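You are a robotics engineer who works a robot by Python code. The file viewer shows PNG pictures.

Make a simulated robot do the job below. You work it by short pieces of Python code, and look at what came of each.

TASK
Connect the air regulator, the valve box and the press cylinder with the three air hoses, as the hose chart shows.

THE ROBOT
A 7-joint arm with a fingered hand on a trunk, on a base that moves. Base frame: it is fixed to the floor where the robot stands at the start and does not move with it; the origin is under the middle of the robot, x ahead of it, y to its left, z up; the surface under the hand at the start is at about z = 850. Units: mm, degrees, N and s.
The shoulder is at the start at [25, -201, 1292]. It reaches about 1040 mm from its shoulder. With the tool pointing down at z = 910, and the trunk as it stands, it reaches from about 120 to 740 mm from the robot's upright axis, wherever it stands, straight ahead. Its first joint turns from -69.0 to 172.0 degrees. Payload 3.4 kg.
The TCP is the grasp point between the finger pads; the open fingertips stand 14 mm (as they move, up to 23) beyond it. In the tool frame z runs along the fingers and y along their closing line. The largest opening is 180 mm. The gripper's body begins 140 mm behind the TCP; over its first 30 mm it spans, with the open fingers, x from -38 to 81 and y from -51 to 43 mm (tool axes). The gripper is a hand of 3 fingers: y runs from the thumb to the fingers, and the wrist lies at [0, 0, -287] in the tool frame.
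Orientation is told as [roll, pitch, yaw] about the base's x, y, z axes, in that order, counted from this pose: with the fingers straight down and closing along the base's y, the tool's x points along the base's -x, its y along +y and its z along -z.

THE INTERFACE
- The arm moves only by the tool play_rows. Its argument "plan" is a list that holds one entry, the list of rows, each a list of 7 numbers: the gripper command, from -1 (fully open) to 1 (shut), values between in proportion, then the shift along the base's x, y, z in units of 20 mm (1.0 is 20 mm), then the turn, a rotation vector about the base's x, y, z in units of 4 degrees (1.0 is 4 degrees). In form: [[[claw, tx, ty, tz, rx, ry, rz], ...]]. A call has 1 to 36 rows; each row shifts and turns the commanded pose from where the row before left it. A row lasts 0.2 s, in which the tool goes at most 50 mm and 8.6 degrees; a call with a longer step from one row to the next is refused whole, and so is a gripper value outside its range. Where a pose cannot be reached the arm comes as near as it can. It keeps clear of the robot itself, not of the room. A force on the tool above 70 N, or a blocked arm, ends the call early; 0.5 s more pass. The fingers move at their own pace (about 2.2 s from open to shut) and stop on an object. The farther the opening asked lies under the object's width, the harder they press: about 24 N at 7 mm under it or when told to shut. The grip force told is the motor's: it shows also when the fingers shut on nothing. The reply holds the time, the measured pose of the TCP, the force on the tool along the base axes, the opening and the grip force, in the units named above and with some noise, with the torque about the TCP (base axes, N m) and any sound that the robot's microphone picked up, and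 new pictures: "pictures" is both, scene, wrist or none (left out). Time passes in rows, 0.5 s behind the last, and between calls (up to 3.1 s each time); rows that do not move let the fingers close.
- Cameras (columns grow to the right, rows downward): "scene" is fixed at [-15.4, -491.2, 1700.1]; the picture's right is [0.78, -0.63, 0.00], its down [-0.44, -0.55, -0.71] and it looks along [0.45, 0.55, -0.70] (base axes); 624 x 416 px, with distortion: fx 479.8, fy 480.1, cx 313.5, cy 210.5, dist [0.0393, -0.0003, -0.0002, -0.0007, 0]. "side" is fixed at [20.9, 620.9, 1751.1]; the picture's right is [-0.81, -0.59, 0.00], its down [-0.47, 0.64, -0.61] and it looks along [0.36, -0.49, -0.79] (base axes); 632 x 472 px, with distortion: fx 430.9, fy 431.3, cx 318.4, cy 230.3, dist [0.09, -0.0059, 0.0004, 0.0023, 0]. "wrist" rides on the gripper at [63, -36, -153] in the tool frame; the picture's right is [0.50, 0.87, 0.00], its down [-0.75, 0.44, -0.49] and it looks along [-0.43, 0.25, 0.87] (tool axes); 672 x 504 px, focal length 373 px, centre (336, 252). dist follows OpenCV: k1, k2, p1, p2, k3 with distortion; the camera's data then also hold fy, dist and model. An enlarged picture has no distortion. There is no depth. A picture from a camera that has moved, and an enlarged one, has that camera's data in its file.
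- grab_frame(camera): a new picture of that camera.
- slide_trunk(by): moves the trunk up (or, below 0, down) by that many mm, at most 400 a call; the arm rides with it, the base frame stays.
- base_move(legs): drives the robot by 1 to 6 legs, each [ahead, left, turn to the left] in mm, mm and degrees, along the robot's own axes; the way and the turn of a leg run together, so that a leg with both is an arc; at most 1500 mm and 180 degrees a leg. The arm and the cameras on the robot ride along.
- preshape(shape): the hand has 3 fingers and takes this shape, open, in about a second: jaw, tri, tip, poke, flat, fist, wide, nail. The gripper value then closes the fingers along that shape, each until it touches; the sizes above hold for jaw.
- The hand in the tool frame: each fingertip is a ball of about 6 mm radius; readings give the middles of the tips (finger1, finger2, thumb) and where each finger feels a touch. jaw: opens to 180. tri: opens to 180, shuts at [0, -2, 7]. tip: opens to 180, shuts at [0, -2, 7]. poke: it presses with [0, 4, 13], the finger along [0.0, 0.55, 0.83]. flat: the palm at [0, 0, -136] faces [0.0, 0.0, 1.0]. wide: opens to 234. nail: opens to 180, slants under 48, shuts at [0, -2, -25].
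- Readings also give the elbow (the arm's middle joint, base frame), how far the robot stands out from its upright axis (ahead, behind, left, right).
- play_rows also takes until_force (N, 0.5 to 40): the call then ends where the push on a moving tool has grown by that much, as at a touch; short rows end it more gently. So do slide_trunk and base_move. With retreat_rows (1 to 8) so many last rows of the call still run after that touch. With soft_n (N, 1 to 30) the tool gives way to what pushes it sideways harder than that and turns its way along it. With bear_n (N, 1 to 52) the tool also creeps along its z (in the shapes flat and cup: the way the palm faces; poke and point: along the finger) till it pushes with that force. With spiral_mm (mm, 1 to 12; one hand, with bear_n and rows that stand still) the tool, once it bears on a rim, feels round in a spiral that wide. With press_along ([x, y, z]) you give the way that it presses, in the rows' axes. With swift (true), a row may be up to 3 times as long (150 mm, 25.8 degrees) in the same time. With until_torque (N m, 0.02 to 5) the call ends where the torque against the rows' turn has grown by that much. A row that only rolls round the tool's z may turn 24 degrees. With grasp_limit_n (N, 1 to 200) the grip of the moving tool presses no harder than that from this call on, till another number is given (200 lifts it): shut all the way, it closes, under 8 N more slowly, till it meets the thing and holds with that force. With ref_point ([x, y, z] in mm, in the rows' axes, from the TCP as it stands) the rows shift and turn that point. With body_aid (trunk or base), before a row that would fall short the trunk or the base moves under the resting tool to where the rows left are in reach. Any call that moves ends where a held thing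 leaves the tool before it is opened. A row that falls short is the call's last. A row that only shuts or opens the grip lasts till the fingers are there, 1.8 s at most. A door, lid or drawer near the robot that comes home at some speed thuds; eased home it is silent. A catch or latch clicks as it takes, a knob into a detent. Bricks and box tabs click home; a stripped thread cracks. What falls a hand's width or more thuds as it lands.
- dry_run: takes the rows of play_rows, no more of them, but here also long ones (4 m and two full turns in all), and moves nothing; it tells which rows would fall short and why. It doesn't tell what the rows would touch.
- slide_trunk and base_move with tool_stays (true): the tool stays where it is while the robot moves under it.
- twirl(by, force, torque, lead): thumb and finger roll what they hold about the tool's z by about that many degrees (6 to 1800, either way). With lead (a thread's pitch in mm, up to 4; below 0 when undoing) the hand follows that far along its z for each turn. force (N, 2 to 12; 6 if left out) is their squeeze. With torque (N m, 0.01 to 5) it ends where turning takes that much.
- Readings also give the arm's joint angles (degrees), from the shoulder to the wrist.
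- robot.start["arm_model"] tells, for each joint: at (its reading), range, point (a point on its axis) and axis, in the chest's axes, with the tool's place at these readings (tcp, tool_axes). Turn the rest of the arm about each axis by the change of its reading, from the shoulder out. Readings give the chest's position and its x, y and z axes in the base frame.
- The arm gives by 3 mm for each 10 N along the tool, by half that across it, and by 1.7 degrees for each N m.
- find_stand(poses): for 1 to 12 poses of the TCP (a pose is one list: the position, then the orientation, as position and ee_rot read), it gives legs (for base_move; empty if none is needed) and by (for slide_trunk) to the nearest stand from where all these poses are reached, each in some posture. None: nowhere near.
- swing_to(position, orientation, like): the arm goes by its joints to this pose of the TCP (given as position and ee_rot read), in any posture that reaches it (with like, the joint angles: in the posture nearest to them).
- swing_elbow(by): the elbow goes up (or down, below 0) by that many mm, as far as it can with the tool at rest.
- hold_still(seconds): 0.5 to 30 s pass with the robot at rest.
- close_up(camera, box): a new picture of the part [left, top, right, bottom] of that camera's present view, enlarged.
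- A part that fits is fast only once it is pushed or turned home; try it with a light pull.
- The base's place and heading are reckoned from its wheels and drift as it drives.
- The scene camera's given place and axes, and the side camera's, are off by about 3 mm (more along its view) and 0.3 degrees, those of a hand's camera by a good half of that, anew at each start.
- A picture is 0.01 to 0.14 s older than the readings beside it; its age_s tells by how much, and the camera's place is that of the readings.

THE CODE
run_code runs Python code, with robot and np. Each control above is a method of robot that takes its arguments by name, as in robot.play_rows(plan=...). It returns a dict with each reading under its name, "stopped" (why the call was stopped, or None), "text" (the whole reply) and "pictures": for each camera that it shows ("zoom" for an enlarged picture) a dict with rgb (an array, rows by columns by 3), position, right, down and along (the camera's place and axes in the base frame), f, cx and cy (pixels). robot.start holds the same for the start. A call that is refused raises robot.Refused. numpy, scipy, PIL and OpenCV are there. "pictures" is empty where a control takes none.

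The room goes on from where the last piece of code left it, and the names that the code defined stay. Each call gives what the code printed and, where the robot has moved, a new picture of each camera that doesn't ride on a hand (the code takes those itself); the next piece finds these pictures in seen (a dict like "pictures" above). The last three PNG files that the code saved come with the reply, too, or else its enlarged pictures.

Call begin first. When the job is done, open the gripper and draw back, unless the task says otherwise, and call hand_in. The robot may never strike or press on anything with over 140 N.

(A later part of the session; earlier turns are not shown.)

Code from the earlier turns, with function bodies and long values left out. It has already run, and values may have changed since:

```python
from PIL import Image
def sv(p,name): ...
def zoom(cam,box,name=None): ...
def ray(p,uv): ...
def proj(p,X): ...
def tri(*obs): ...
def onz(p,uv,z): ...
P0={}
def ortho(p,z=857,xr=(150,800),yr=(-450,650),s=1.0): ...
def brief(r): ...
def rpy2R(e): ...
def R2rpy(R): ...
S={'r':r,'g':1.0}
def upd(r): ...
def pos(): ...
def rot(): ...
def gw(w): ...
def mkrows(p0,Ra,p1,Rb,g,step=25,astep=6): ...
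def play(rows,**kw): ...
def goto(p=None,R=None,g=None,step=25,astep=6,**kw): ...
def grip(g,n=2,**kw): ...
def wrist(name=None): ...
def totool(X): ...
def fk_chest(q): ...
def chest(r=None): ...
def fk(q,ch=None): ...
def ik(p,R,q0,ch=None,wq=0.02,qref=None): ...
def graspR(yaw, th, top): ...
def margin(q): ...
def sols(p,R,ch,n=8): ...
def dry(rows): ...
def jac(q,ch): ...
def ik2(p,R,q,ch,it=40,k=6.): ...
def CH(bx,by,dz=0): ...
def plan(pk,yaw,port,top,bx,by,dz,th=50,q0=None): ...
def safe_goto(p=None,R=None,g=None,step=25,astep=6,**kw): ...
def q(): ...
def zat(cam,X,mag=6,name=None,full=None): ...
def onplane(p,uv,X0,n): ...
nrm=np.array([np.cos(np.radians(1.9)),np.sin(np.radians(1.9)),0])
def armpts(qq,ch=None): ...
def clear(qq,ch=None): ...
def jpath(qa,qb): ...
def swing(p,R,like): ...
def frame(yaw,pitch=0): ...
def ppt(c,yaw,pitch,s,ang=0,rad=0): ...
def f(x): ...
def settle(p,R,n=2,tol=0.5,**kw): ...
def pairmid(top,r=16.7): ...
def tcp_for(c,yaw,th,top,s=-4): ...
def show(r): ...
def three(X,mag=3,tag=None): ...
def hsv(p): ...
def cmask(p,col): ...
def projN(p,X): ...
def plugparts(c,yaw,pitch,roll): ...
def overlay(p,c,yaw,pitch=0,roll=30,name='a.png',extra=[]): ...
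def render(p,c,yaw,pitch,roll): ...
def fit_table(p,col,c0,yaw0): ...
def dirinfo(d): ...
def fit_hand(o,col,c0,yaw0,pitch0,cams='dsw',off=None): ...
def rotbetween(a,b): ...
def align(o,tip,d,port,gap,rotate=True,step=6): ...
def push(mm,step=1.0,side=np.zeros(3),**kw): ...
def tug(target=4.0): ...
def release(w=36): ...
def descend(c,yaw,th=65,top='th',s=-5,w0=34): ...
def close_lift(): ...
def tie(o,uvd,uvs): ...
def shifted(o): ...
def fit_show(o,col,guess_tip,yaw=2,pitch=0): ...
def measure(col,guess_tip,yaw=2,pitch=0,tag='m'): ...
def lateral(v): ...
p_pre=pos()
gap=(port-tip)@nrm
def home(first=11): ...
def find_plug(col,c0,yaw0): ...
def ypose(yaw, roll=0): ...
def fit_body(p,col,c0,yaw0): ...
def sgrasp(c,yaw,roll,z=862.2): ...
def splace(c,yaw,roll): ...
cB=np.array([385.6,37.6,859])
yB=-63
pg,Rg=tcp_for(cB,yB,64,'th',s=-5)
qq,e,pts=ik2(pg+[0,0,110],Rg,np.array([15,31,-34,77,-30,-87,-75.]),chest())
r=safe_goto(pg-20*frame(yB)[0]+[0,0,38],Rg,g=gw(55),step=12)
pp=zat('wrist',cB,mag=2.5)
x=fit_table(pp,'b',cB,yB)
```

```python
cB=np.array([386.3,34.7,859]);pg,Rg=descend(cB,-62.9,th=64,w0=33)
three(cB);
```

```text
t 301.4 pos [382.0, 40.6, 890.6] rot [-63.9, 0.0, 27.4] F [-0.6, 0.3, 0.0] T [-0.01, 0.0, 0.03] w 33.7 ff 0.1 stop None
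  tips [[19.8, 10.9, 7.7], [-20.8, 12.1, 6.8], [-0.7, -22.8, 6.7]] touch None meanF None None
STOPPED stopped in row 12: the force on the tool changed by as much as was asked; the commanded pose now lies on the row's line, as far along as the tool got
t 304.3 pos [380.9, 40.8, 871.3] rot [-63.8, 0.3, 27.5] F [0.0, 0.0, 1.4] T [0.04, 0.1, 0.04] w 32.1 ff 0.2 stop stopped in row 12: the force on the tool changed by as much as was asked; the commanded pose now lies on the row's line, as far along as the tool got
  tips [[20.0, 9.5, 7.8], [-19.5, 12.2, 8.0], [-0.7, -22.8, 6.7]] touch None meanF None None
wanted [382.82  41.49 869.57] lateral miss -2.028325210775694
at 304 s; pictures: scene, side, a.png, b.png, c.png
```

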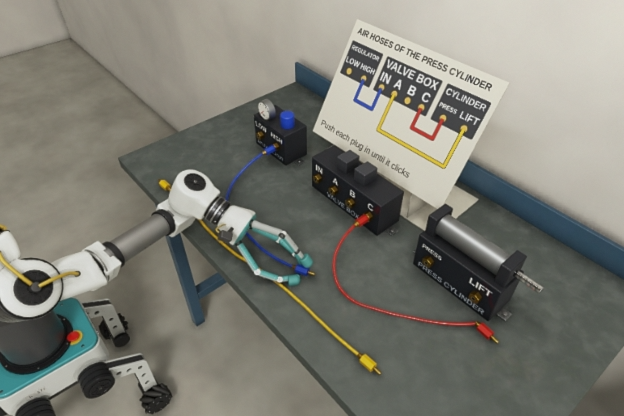

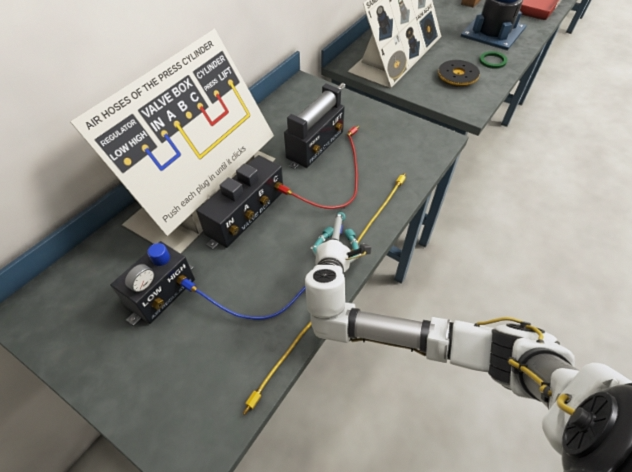

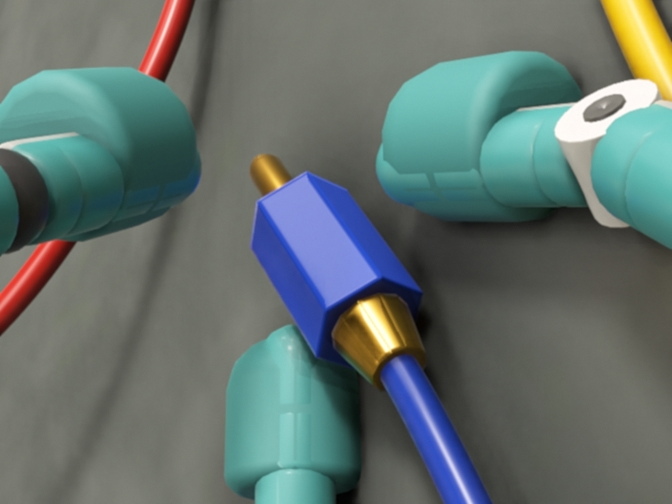

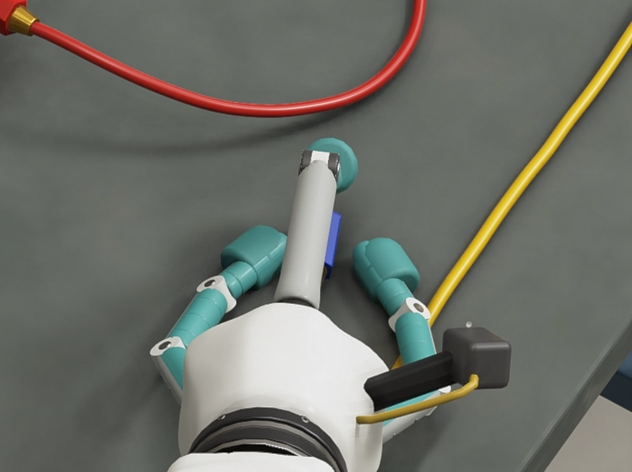

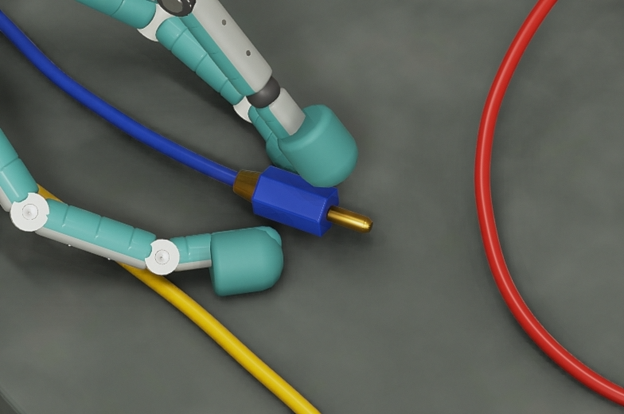

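```python
l=frame(-62.9)[1]
r=play([[S['g'],*(l*2.5/20+[0,0,0.05]),0,0,0],[S['g'],0,0,0,0,0,0]]);show(r)
r=grip(gw(25),n=2);show(r)
r=play([[S['g'],0,0,-0.03,0,0,0]]*10,until_force=2.5);show(r)
three(cB);
```

```text
t 305.3 pos [383.5, 43.0, 872.6] rot [-63.8, 0.3, 27.5] F [0.5, -1.2, 1.7] T [-0.01, 0.1, 0.03] w 32.5 ff 0.1 stop None
  tips [[20.8, 11.6, 7.8], [-19.5, 12.2, 8.0], [-0.7, -22.8, 6.7]] touch None meanF None None
t 306.5 pos [384.0, 43.2, 872.1] rot [-64.1, 0.0, 27.5] F [-1.5, 0.3, 0.3] T [0.01, -0.03, 0.03] w 24.2 ff 0.0 stop None
  tips [[15.7, 10.4, 7.7], [-17.8, 10.3, 7.3], [0.1, -18.8, 7.0]] touch None meanF [-0.27, -0.02, 0.51] None
STOPPED stopped in row 9: the force on the tool changed by as much as was asked; the commanded pose now lies on the row's line, as far along as the tool got
t 308.8 pos [383.0, 42.2, 870.1] rot [-64.1, 0.1, 27.5] F [-0.3, 0.9, 2.5] T [0.01, 0.13, -0.02] w 24.0 ff 0.0 stop stopped in row 9: the force on the tool changed by as much as was asked; the commanded pose now lies on the row's line, as far along as the tool got
  tips [[16.0, 9.1, 7.5], [-16.0, 8.9, 6.7], [0.1, -18.8, 7.0]] touch None meanF None None
at 309 s; pictures: scene, side, a.png, b.png, c.png
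```

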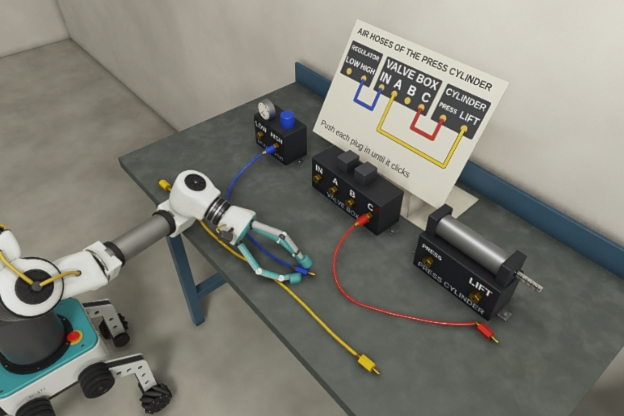

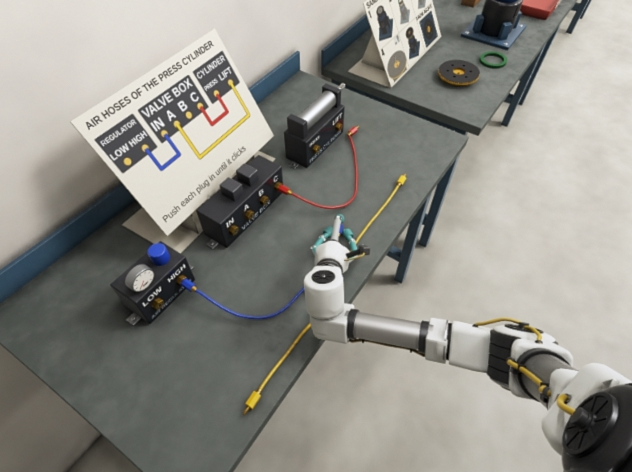

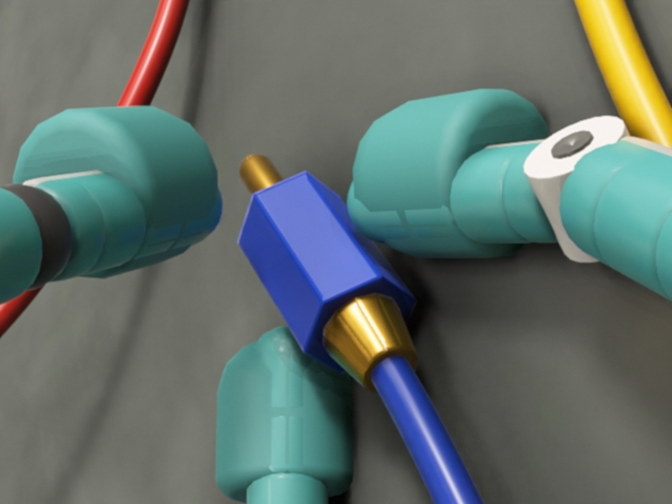

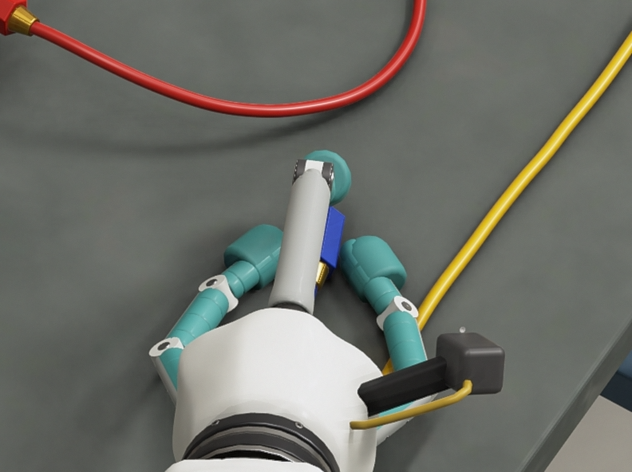

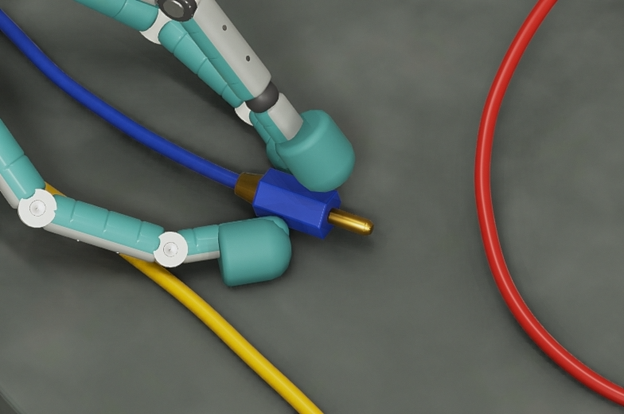

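```python
r=play([[S['g'],0,0,-0.025,0,0,0]]*4+[[S['g'],0,0,0,0,0,0]]);show(r)
r=grip(gw(20),n=3,grasp_limit_n=8);show(r)
r=grip(gw(14),n=3,grasp_limit_n=8);show(r)
r=play([[S['g'],0,0,0.1,0,0,0]]*8+[[S['g'],0,0,0,0,0,0]]*2);show(r)
if not r['stopped']: r=grip(gw(8),n=3,grasp_limit_n=10);show(r)
three(pos()+rot()@[0,5,7]);
```

```text
t 310.0 pos [384.3, 42.1, 869.8] rot [-64.1, 0.2, 27.5] F [0.0, 0.7, 4.5] T [0.05, 0.26, 0.01] w 24.3 ff 0.1 stop None
  tips [[16.2, 8.7, 7.3], [-16.0, 8.9, 6.7], [0.1, -18.8, 7.0]] touch None meanF None None
t 311.3 pos [382.8, 42.3, 869.0] rot [-64.1, 0.1, 27.5] F [-1.4, 0.7, 3.0] T [0.04, 0.13, 0.03] w 20.5 ff 0.0 stop None
  tips [[14.6, 6.8, 7.9], [-14.3, 7.9, 7.1], [0.5, -16.4, 6.6]] touch [[10.4, 7.1, 6.6], [-12.5, 9.4, 7.1], None] meanF [-0.68, 0.44, 2.74] None
t 312.4 pos [383.8, 42.2, 866.3] rot [-64.1, 0.0, 27.5] F [-0.7, 0.3, 1.6] T [0.02, 0.07, -0.02] w 18.0 ff 7.8 stop None
  tips [[14.1, 3.2, 6.9], [-12.4, 6.1, 7.2], [0.3, -9.4, 5.6]] touch [[9.9, 3.6, 6.8], [-9.8, 5.6, 6.9], [-0.5, -6.4, 6.9]] meanF [-0.72, 0.1, 1.81] None
t 314.6 pos [383.8, 41.7, 883.9] rot [-64.3, -0.1, 27.5] F [-0.6, 0.2, -0.1] T [0.0, -0.02, 0.0] w 18.0 ff 8.1 stop None
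  tips [[12.6, 3.0, 5.8], [-12.4, 6.1, 7.2], [0.3, -9.4, 5.6]] touch [[10.2, 5.6, 6.5], [-9.0, 5.4, 6.6], [0.0, -7.3, 6.4]] meanF [0.69, -0.17, -0.63] None
t 315.4 pos [383.8, 41.7, 883.8] rot [-64.3, -0.1, 27.5] F [0.4, 0.2, 0.3] T [0.02, 0.01, -0.01] w 17.3 ff 9.8 stop None
  tips [[12.6, 3.0, 5.8], [-12.4, 6.1, 7.2], [0.3, -9.4, 5.6]] touch [[8.9, 4.9, 7.4], [-8.4, 5.5, 7.3], [-0.4, -5.7, 6.9]] meanF [0.22, -0.25, -0.62] None
at 315 s; pictures: scene, side, a.png, b.png, c.png
```

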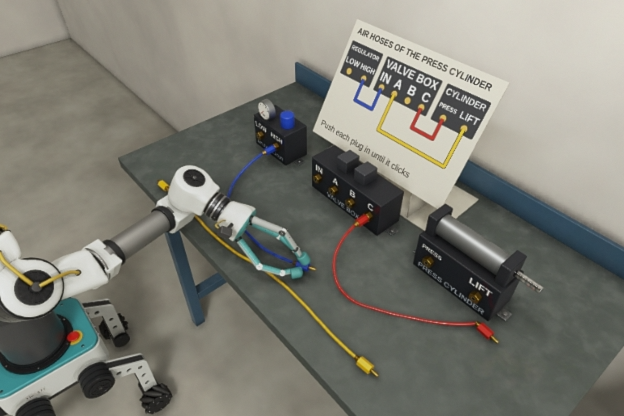

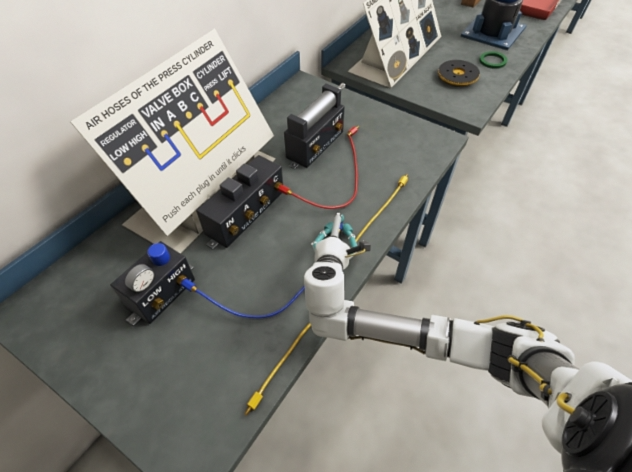

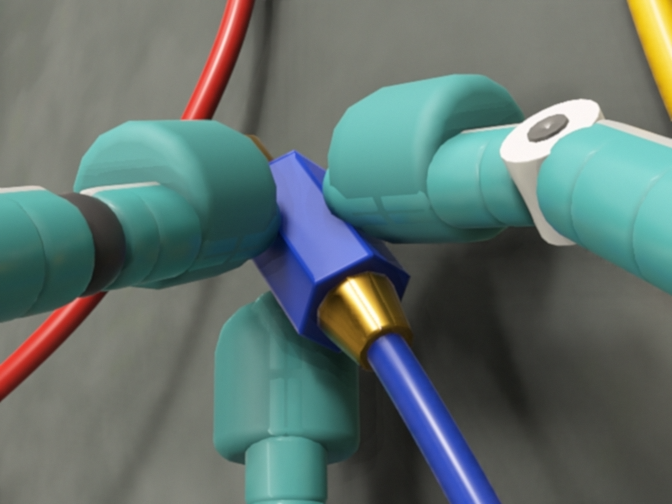

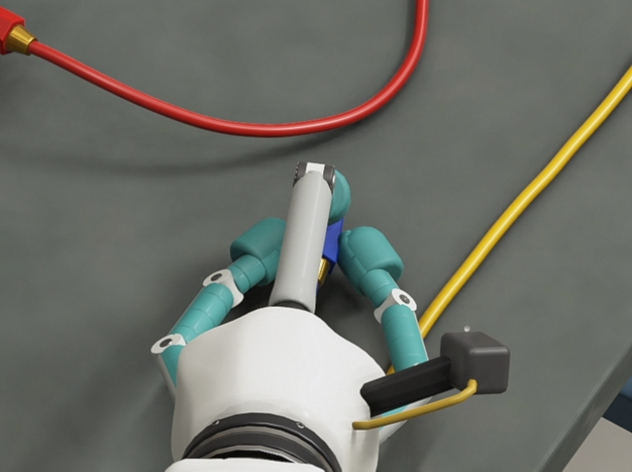

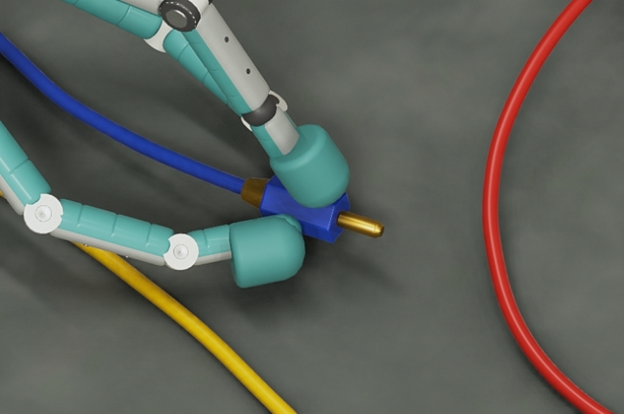

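```python
r=safe_goto(pos()+[0,5,30],step=8);show(r)
r=safe_goto([497,220,915],graspR(-2,64.5,'th'),step=8,astep=3);show(r);print(q(),r['elbow'],clear(q()))
o=three(P0['IN']-[25,0,0],mag=2.5,tag='i3');
```

```text
t 316.7 pos [383.7, 46.9, 911.2] rot [-64.3, -0.1, 27.5] F [-0.4, -0.2, -1.2] T [-0.03, 0.0, 0.01] w 17.0 ff 9.8 stop None
  tips [[12.6, 3.0, 5.8], [-12.4, 6.1, 7.2], [0.3, -9.4, 5.6]] touch [[8.7, 4.7, 7.1], [-9.1, 5.8, 6.8], [0.2, -5.8, 6.8]] meanF None None
t 322.3 pos [497.7, 220.0, 914.7] rot [-64.0, 0.0, 88.0] F [0.1, 0.9, -0.9] T [-0.01, -0.02, 0.01] w 16.8 ff 9.9 stop None
  tips [[13.0, 5.4, 6.3], [-12.4, 6.1, 7.2], [0.1, -8.9, 5.5]] touch [[9.2, 5.7, 6.6], [-9.0, 6.8, 7.0], [0.0, -6.2, 7.6]] meanF None None
[  10.    54.3  -39.1   96.6  -18.8  -29.4 -100.2] [-94.5, 110.4, 1118.3] 62.40707092190473
at 322 s; pictures: scene, side, a.png, b.png, c.png
```

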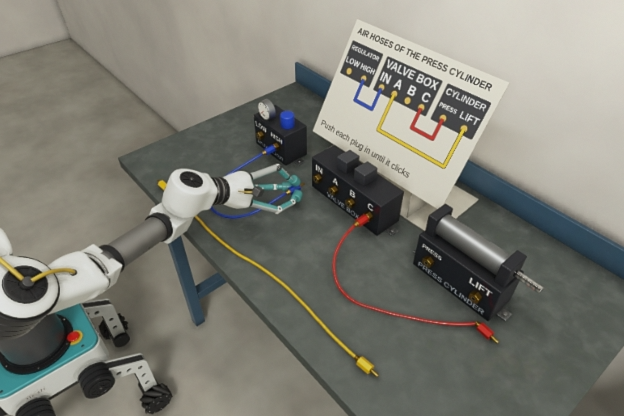

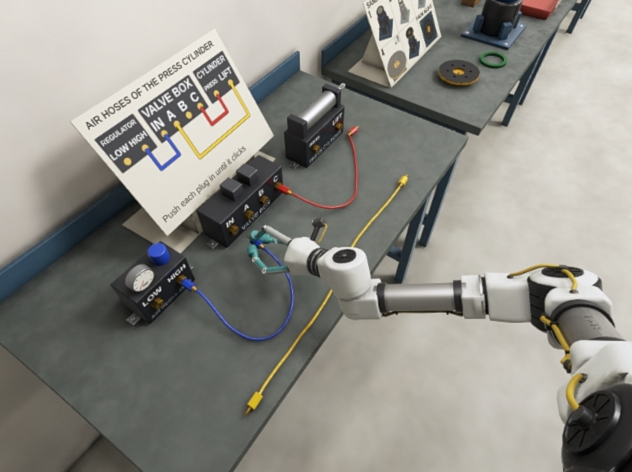

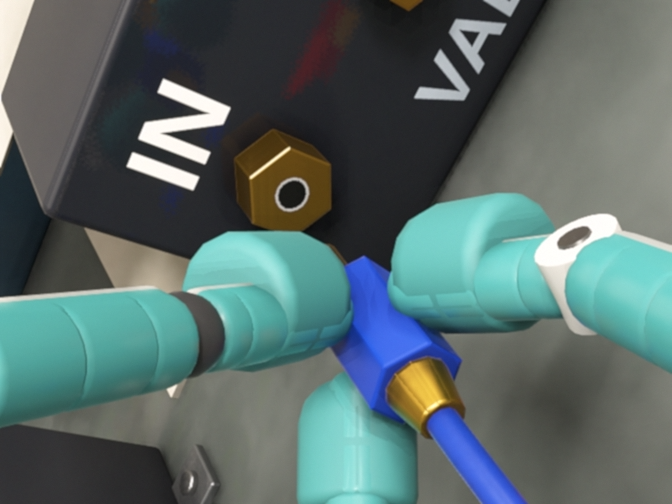

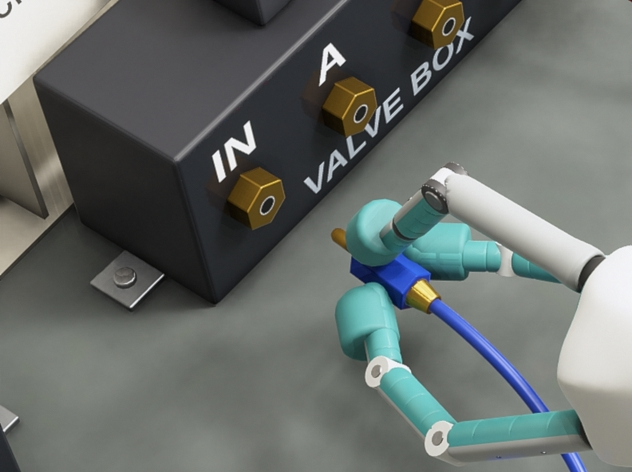

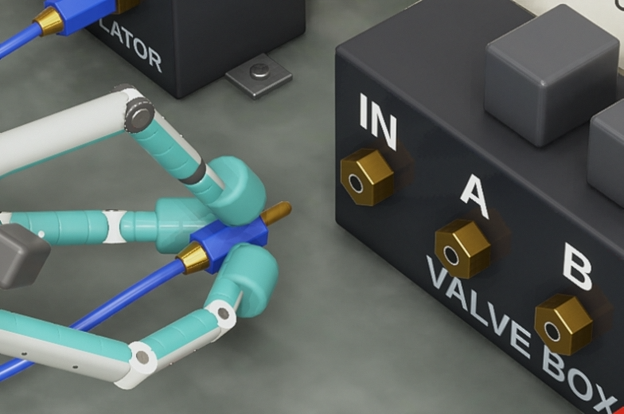

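```python
port=tie(o,(267,205.5),(356,184));o2=shifted(o)
tip,e2=tri((o2['d'],(336,233)),(o2['s'],(288,206)));end,e3=tri((o2['d'],(434,305)),(o2['s'],(182,264)));print(tip,e2,end,e3,dirinfo(tip-end))
t2,d2=fit_show(o,'b',tip,dirinfo(tip-end)[2],dirinfo(tip-end)[4])
dd=(tip-end)/np.linalg.norm(tip-end)+d2
assert np.linalg.norm(t2-tip)<2
r=align(o,(tip+t2)/2,dd,port,8);show(r)
o,tip,d=measure('b',port-8*nrm);print('port-tip',port-tip)
```

```text
port [567.18 222.02 901.43] [1.11 1.11]
[529.18 220.21 911.07] [0.3 0.3] [475.77 222.17 907.8 ] [0.43 0.43] (np.float64(53.5), 'yaw', np.float64(-2.1), 'pitch', np.float64(3.5))
fit [499.06 221.31 909.37  -1.92   3.34  43.55] tip [528.99 220.3  911.12]
t 325.1 pos [528.5, 219.4, 906.1] rot [-60.3, 0.1, 92.0] F [0.0, -0.8, -0.3] T [0.01, -0.01, 0.01] w 16.7 ff 9.4 stop None
  tips [[13.0, 5.4, 6.3], [-12.4, 6.1, 7.2], [0.1, -8.9, 5.5]] touch [[9.2, 4.3, 6.9], [-9.0, 5.9, 7.1], [0.3, -6.3, 6.7]] meanF None None
fit [528.92 220.69 900.45   1.95  -0.57  40.64] tip [558.9  221.71 900.15]
port-tip [8.28 0.31 1.28]
at 325 s; pictures: scene, side, a.png, b.png, c.png
```

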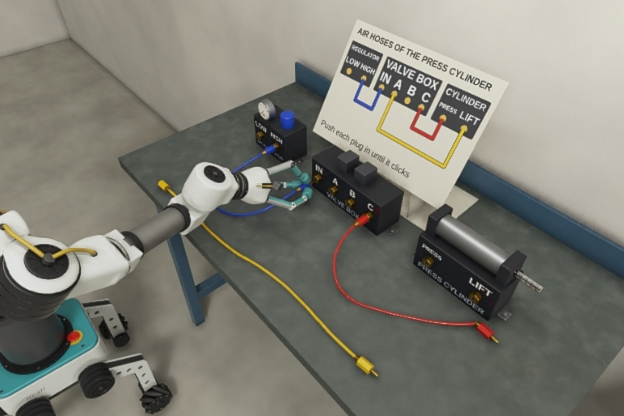

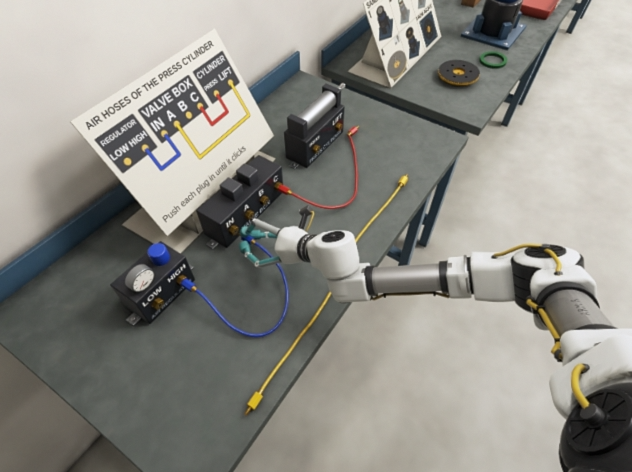

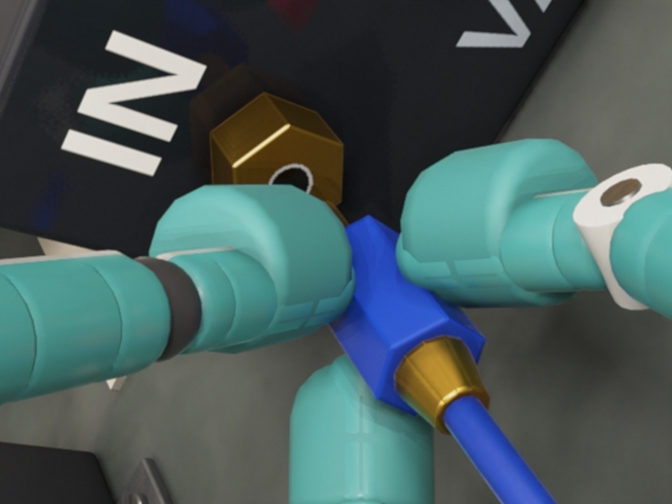

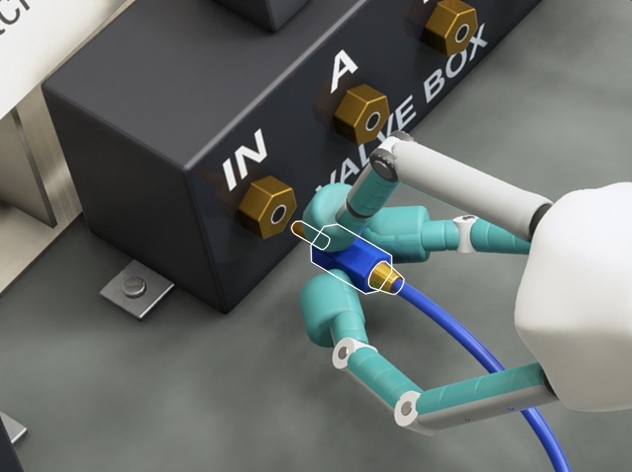

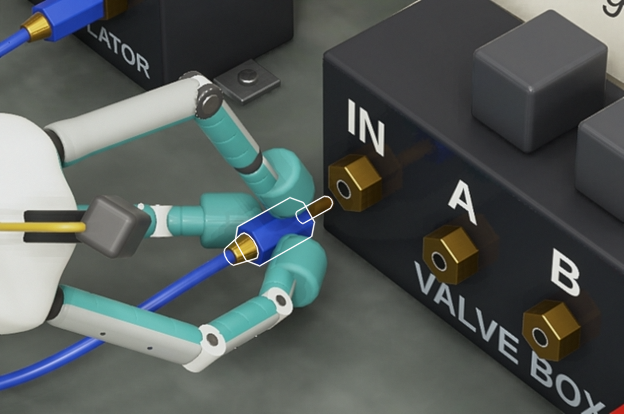

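```python
def enter():
    global p_pre,gap
    p_pre=pos();gap=(port-tip)@nrm;want=lateral(port-tip)
    r=push(4,side=want,until_force=4);r=grip(S['g']);miss=want-lateral(pos()-p_pre);print('miss',miss)
    if np.linalg.norm(miss)>0.7:
        r=push(1.5,step=0.8,side=miss*0.7,until_force=4);r=grip(S['g']);print('miss',want-lateral(pos()-p_pre))
    left=gap-(pos()-p_pre)@nrm
    r=push(left+5,until_force=4);dep=(pos()-p_pre)@nrm-gap;print('depth',dep,lateral(pos()-p_pre));return dep
dep=enter()
three(port-12*nrm);
```

```text
t 326.1 pos [531.9, 220.7, 908.8] rot [-60.3, 0.0, 92.0] F [-1.1, 0.0, -0.2] T [-0.04, 0.03, 0.01] w 16.7 ff 10.0 stop None
  tips [[13.0, 5.4, 6.3], [-12.4, 6.1, 7.2], [0.1, -8.9, 5.5]] touch [[8.8, 4.0, 6.7], [-9.1, 5.7, 6.6], [0.2, -6.3, 6.7]] meanF None None
[]
miss [ 0.03 -1.05 -1.42]
t 327.7 pos [532.9, 218.9, 906.7] rot [-60.3, 0.0, 92.0] F [0.1, -1.6, -0.7] T [0.01, 0.01, 0.01] w 16.3 ff 10.1 stop None
  tips [[13.0, 5.4, 6.3], [-12.4, 6.1, 7.2], [0.1, -8.9, 5.5]] touch [[9.1, 5.1, 7.0], [-9.7, 5.8, 7.4], [-0.1, -5.0, 7.6]] meanF None None
[]
miss [-0.03  0.89  0.58]
STOPPED stopped in row 9: the force on the tool changed by as much as was asked; the commanded pose now lies on the row's line, as far along as the tool got
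t 330.8 pos [541.2, 219.7, 906.9] rot [-60.3, 0.0, 92.0] F [-1.8, 0.7, 0.9] T [0.03, 0.01, 0.01] w 16.5 ff 10.2 stop stopped in row 9: the force on the tool changed by as much as was asked; the commanded pose now lies on the row's line, as far along as the tool got
  tips [[13.0, 5.4, 6.3], [-13.5, 7.7, 7.1], [0.1, -8.9, 5.5]] touch [[9.8, 5.1, 7.5], [-9.0, 6.5, 7.2], [0.7, -5.2, 7.0]] meanF None None
[]
depth 4.4129147825066735 [ 0.   -0.12  0.8 ]
at 331 s; pictures: scene, side, a.png, b.png, c.png
```

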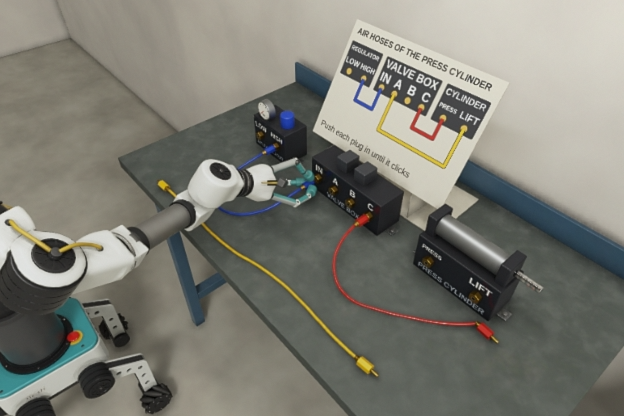

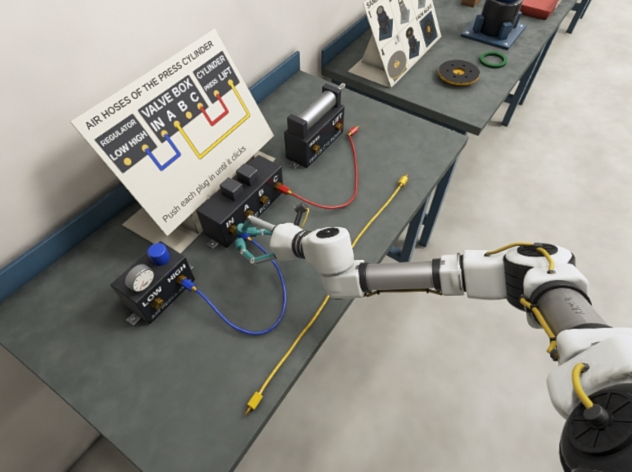

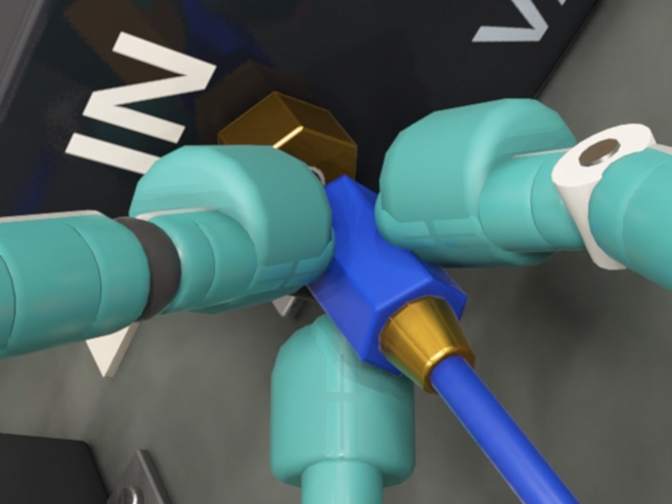

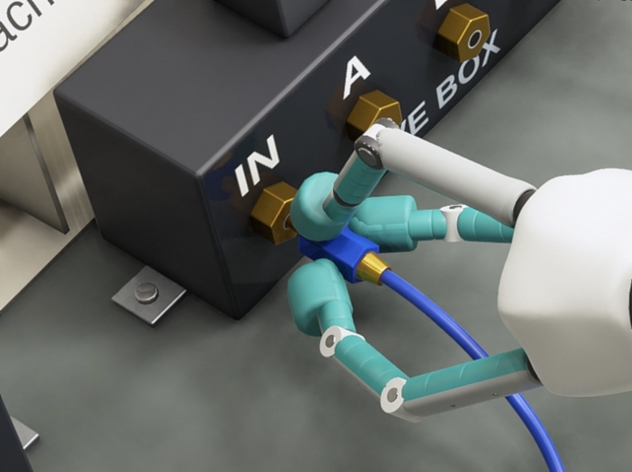

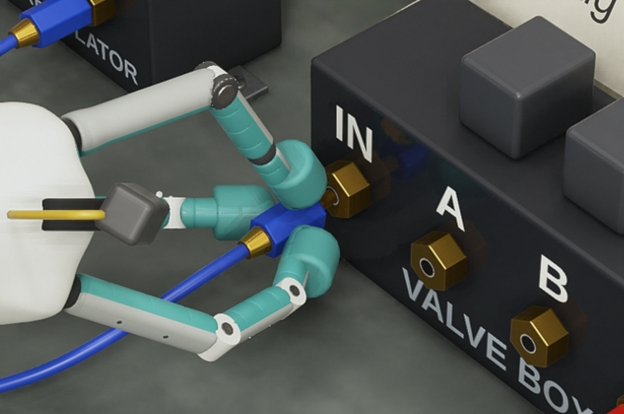

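```python
ok=home()
if ok: r=push(1.5,step=0.7,until_force=6);print('depth',(pos()-p_pre)@nrm-gap)
three(port-12*nrm);
```

```text
t 333.8 pos [547.2, 218.8, 908.6] rot [-60.3, 0.0, 92.1] F [-10.3, 0.3, 4.9] T [0.01, 0.01, 0.0] w 16.2 ff 16.1 stop None
  tips [[12.1, 6.2, 5.8], [-13.5, 7.7, 7.1], [-0.4, -7.2, 5.5]] touch [[9.0, 6.4, 6.2], [-9.6, 7.0, 7.2], [-0.3, -4.1, 6.1]] meanF None None
[]
depth 10.379776417607541
t 334.8 pos [548.9, 220.1, 908.7] rot [-60.2, 0.0, 92.1] F [-12.4, 0.2, 4.2] T [0.01, 0.02, 0.0] w 16.2 ff 15.5 stop None
  tips [[12.1, 6.2, 5.8], [-13.5, 7.7, 7.1], [-0.4, -7.2, 5.5]] touch [[9.4, 6.6, 6.5], [-9.9, 6.6, 6.6], [-0.1, -4.3, 6.1]] meanF None None
[]
depth 12.121943516613545
t 335.9 pos [550.4, 219.7, 908.0] rot [-60.2, 0.1, 92.1] F [-14.0, 0.1, 4.4] T [0.0, 0.04, 0.03] w 15.9 ff 16.0 stop None
  tips [[12.1, 6.2, 5.8], [-14.4, 8.2, 6.5], [0.1, -5.8, 5.4]] touch [[8.6, 7.4, 6.3], [-10.0, 7.8, 6.8], [-0.2, -3.8, 6.6]] meanF None None
[]
depth 13.60785676917077
t 337.2 pos [554.8, 219.7, 909.4] rot [-60.1, -0.1, 92.0] F [-11.5, 0.7, 5.5] T [0.0, 0.06, -0.02] w 15.4 ff 16.3 stop None
  tips [[12.1, 6.2, 5.8], [-14.4, 8.2, 6.5], [-0.2, -7.0, 5.2]] touch [[8.5, 7.2, 7.1], [-9.7, 8.4, 6.4], [0.6, -4.0, 6.7]] meanF None None
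['heard: snap']
depth 18.00543771931448
t 338.0 pos [555.2, 219.6, 909.5] rot [-60.3, -0.2, 92.1] F [-14.8, 0.8, 4.6] T [0.03, 0.06, 0.04] w 15.2 ff 15.7 stop None
  tips [[12.8, 7.0, 5.9], [-14.4, 8.2, 6.5], [-0.2, -7.0, 5.2]] touch [[8.8, 7.5, 5.8], [-9.7, 7.9, 6.7], [-0.3, -2.6, 6.5]] meanF None None
[]
depth 18.401902287852423
at 338 s; pictures: scene, side, a.png, b.png, c.png
```

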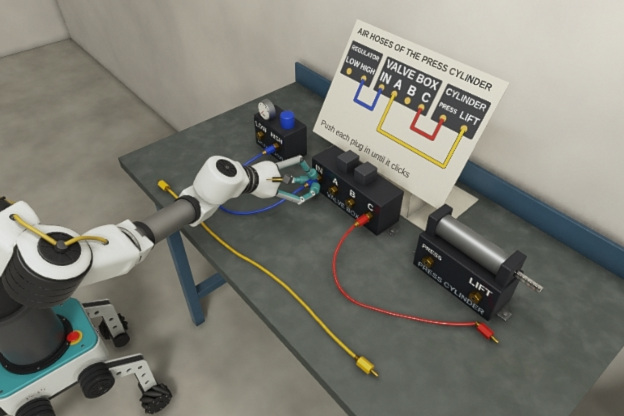

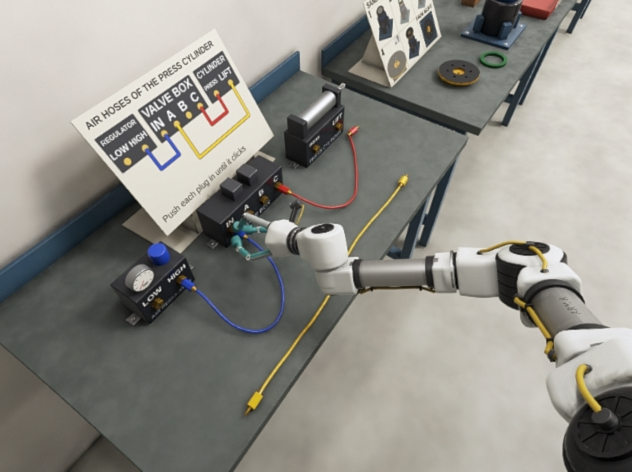

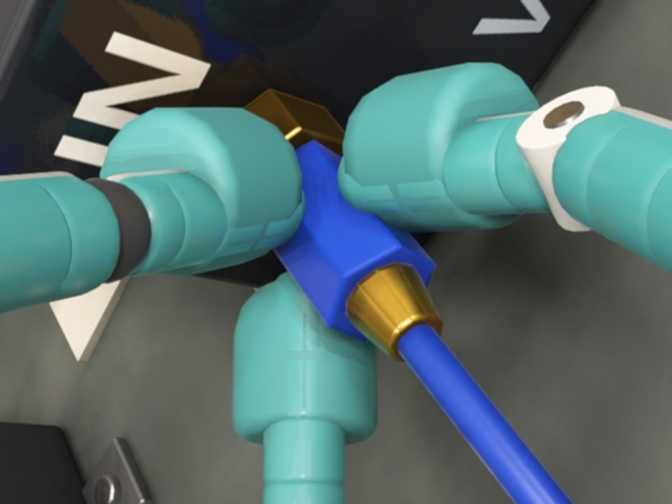

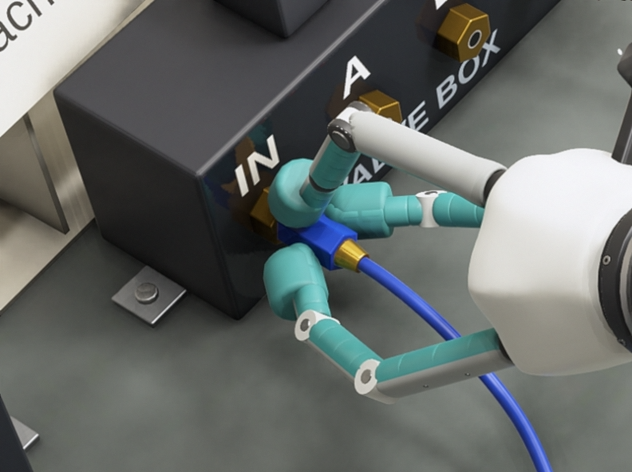

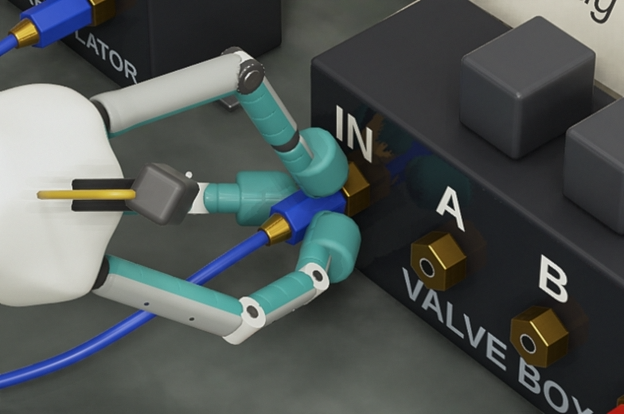

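```python
tug();release()
zat('side',port-12*nrm,name='b.png');zat('scene',port-12*nrm,name='c.png')
Image.fromarray(ortho(robot.grab_frame(camera='scene')['pictures']['scene'])).save('a.png')
```

```text
moved -4.0 pos [554.6, 219.7, 909.4] F [-8.92, 0.33, 3.98] None
 moved -4.0 pos [553.3, 219.5, 909.1] F [-1.36, 0.78, 2.62] None
 moved -1.9 pos [552.9, 219.5, 909.0] F [2.0, 1.1, 1.77] None
 moved -0.8 pos [552.9, 219.8, 908.0] F [3.09, 0.84, 2.07] None
 moved -0.8 pos [552.5, 219.8, 907.7] F [5.9, 1.7, 0.96] None
t 346.6 pos [552.9, 219.3, 908.0] rot [-60.4, -0.2, 91.9] F [-0.5, 0.1, 0.0] T [0.02, -0.02, 0.01] w 36.9 ff 0.0 stop None
  tips [[20.8, 11.1, 7.4], [-20.9, 11.9, 6.5], [-0.7, -24.6, 7.2]] touch None meanF [0.0, 0.38, 0.29] None
t 348.8 pos [529.9, 220.1, 938.6] rot [-60.4, -0.2, 91.9] F [0.3, -0.6, 0.1] T [0.02, -0.01, 0.0] w 36.7 ff 0.1 stop None
  tips [[20.8, 11.1, 7.4], [-20.9, 11.9, 6.5], [-0.7, -24.6, 7.2]] touch None meanF None None
t 350.4 pos [478.0, 220.2, 1008.1] rot [-60.4, -0.2, 91.9] F [-0.5, -0.1, 0.3] T [0.0, -0.03, -0.05] w 36.7 ff 0.1 stop None
  tips [[20.8, 11.1, 7.4], [-20.9, 11.9, 6.5], [-0.7, -24.6, 7.2]] touch None meanF None None
at 350 s; pictures: scene, side, b.png, c.png, a.png
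```

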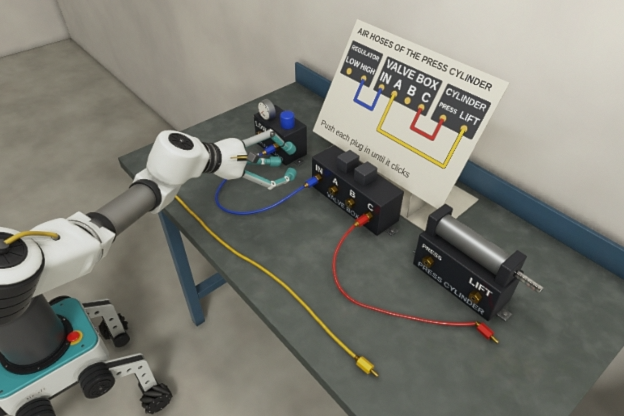

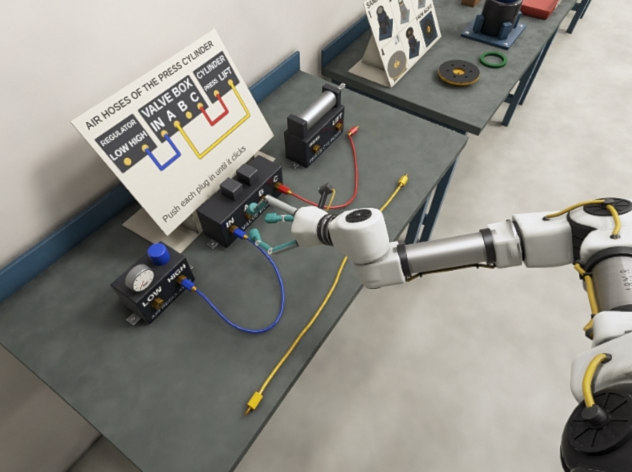

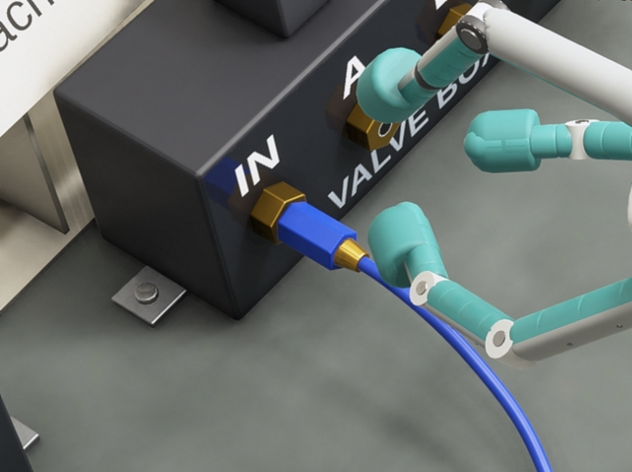

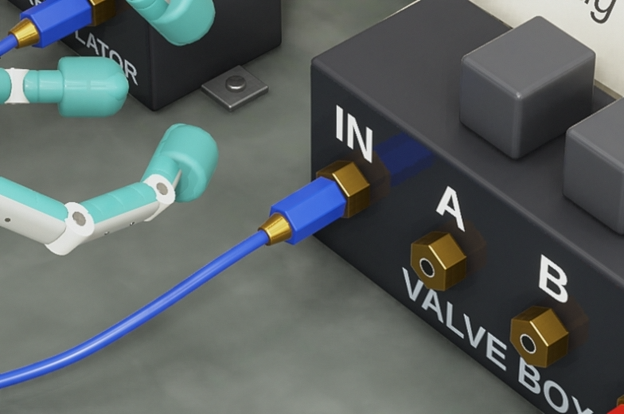

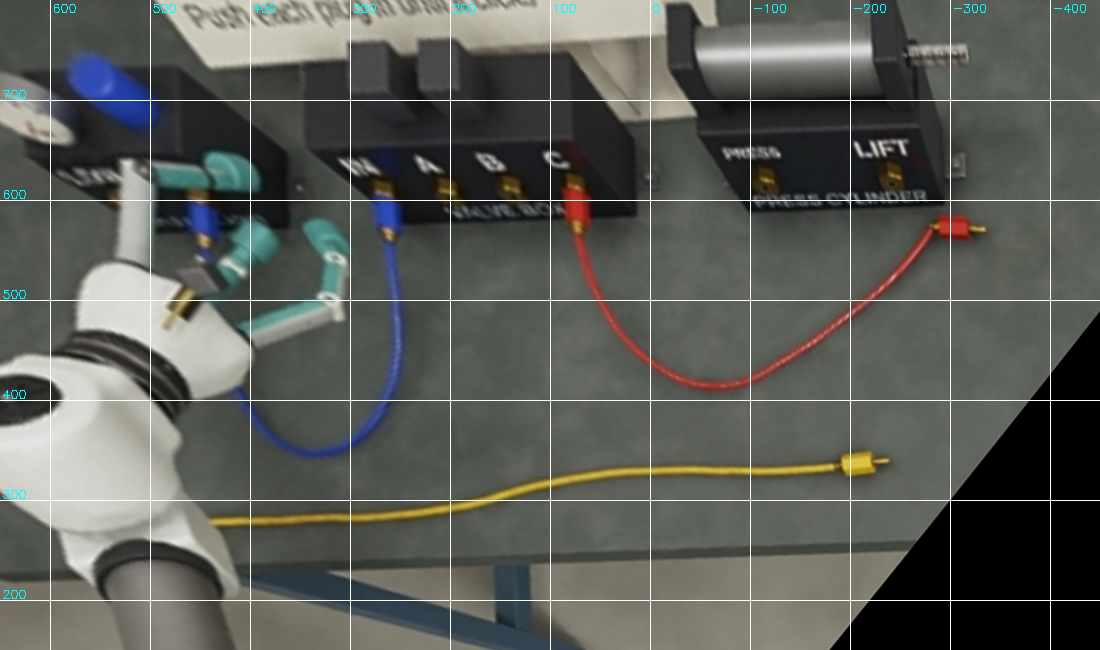

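```python
r=safe_goto([430,220,1040])
r=upd(robot.base_move(legs=[[0,-330,0],[65,0,0]]));brief(r);print(r['robot x, y, heading'])
qq,e,pts=ik2(np.array([490,-190,1000]),ypose(-90),np.array([50,61,-33,88,70,-106,0.]),chest());print(qq,e,pts[3],clear(qq),jpath(q(),qq))
print(dry(mkrows(pos(),rot(),[470,-170,1030],ypose(0),S['g'])))
```

```text
t 355.2 pos [494.9, -120.5, 1037.8] rot [-60.4, -0.1, 92.3] F [-0.1, 0.4, -0.2] T [0.01, 0.0, 0.08] w 36.7 ff 0.0 stop None
[-115.4, 274.1, -0.4]
[ 65.55  56.62 -61.83  83.86  75.75 -95.58  22.97] 3.6078409194625045e-08 [ 125.84 -238.43 1260.56] 84.34620335665406 (np.float64(58.22832869397284), array([[ 493., -115., 1042.],
       [ 525., -210., 1025.],
       [ 530., -265.,  998.],
       [ 521., -275.,  975.],
       [ 507., -246.,  972.],
       [ 490., -190., 1000.]]))
every row is in reach
fingertips at the last pose, as now bent (base frame): [[448.0, -156.0, 1026.0], [490.0, -156.0, 1026.0], [469.0, -193.0, 1026.0]]
at 355 s; pictures: scene, side
```

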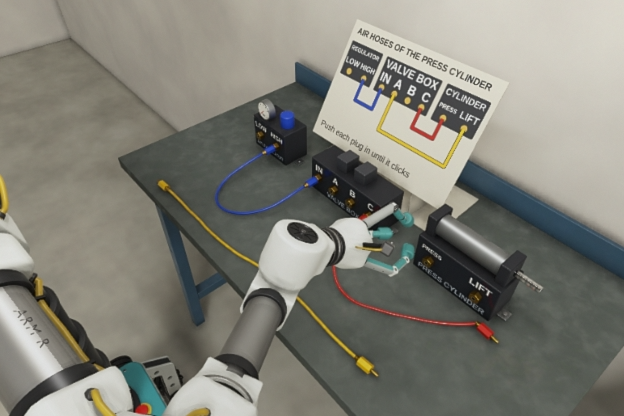

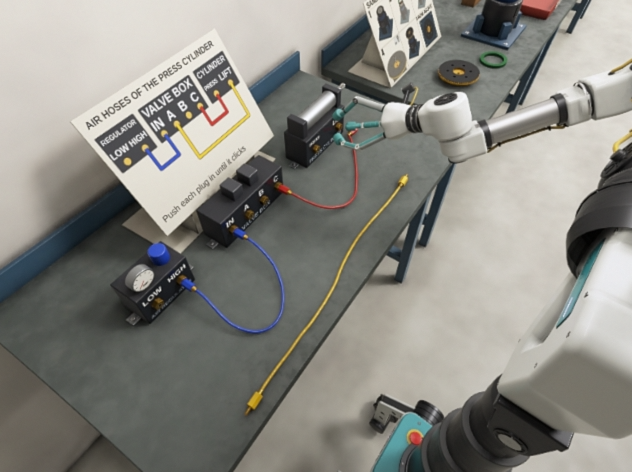

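```python
r=safe_goto([470,-170,1030],ypose(0));print(q(),clear(q()))
r=safe_goto([480,-195,950],ypose(-90),g=gw(8),step=15);show(r);print(q(),clear(q()))
W2=wrist('a.png')
print('PRESS',proj(W2,P0['PRESS']),'LIFT',proj(W2,P0['LIFT']),'plug',proj(W2,[571,-306,859]))
oo=find_plug('r',[520,-235,858],0)
```

```text
[  57.2   55.5  -45.8   92.3   71.9 -106.1  -63.3] 112.9323953983072
t 363.1 pos [480.1, -195.0, 949.5] rot [-0.2, 0.2, -90.2] F [0.4, -0.9, -0.3] T [-0.02, 0.03, 0.0] w 6.3 ff 0.1 stop None
  tips [[8.9, 4.7, 6.5], [-8.9, 5.0, 7.8], [0.1, -11.1, 8.2]] touch None meanF None None
[  47.7   50.3  -39.3   83.5   62.2 -100.9   18.6] 71.03325759970556
PRESS [539.93 183.41] LIFT [419.17 329.59] plug [363.14 330.31]
at 363 s; pictures: scene, side, a.png, b.png, c.png
```

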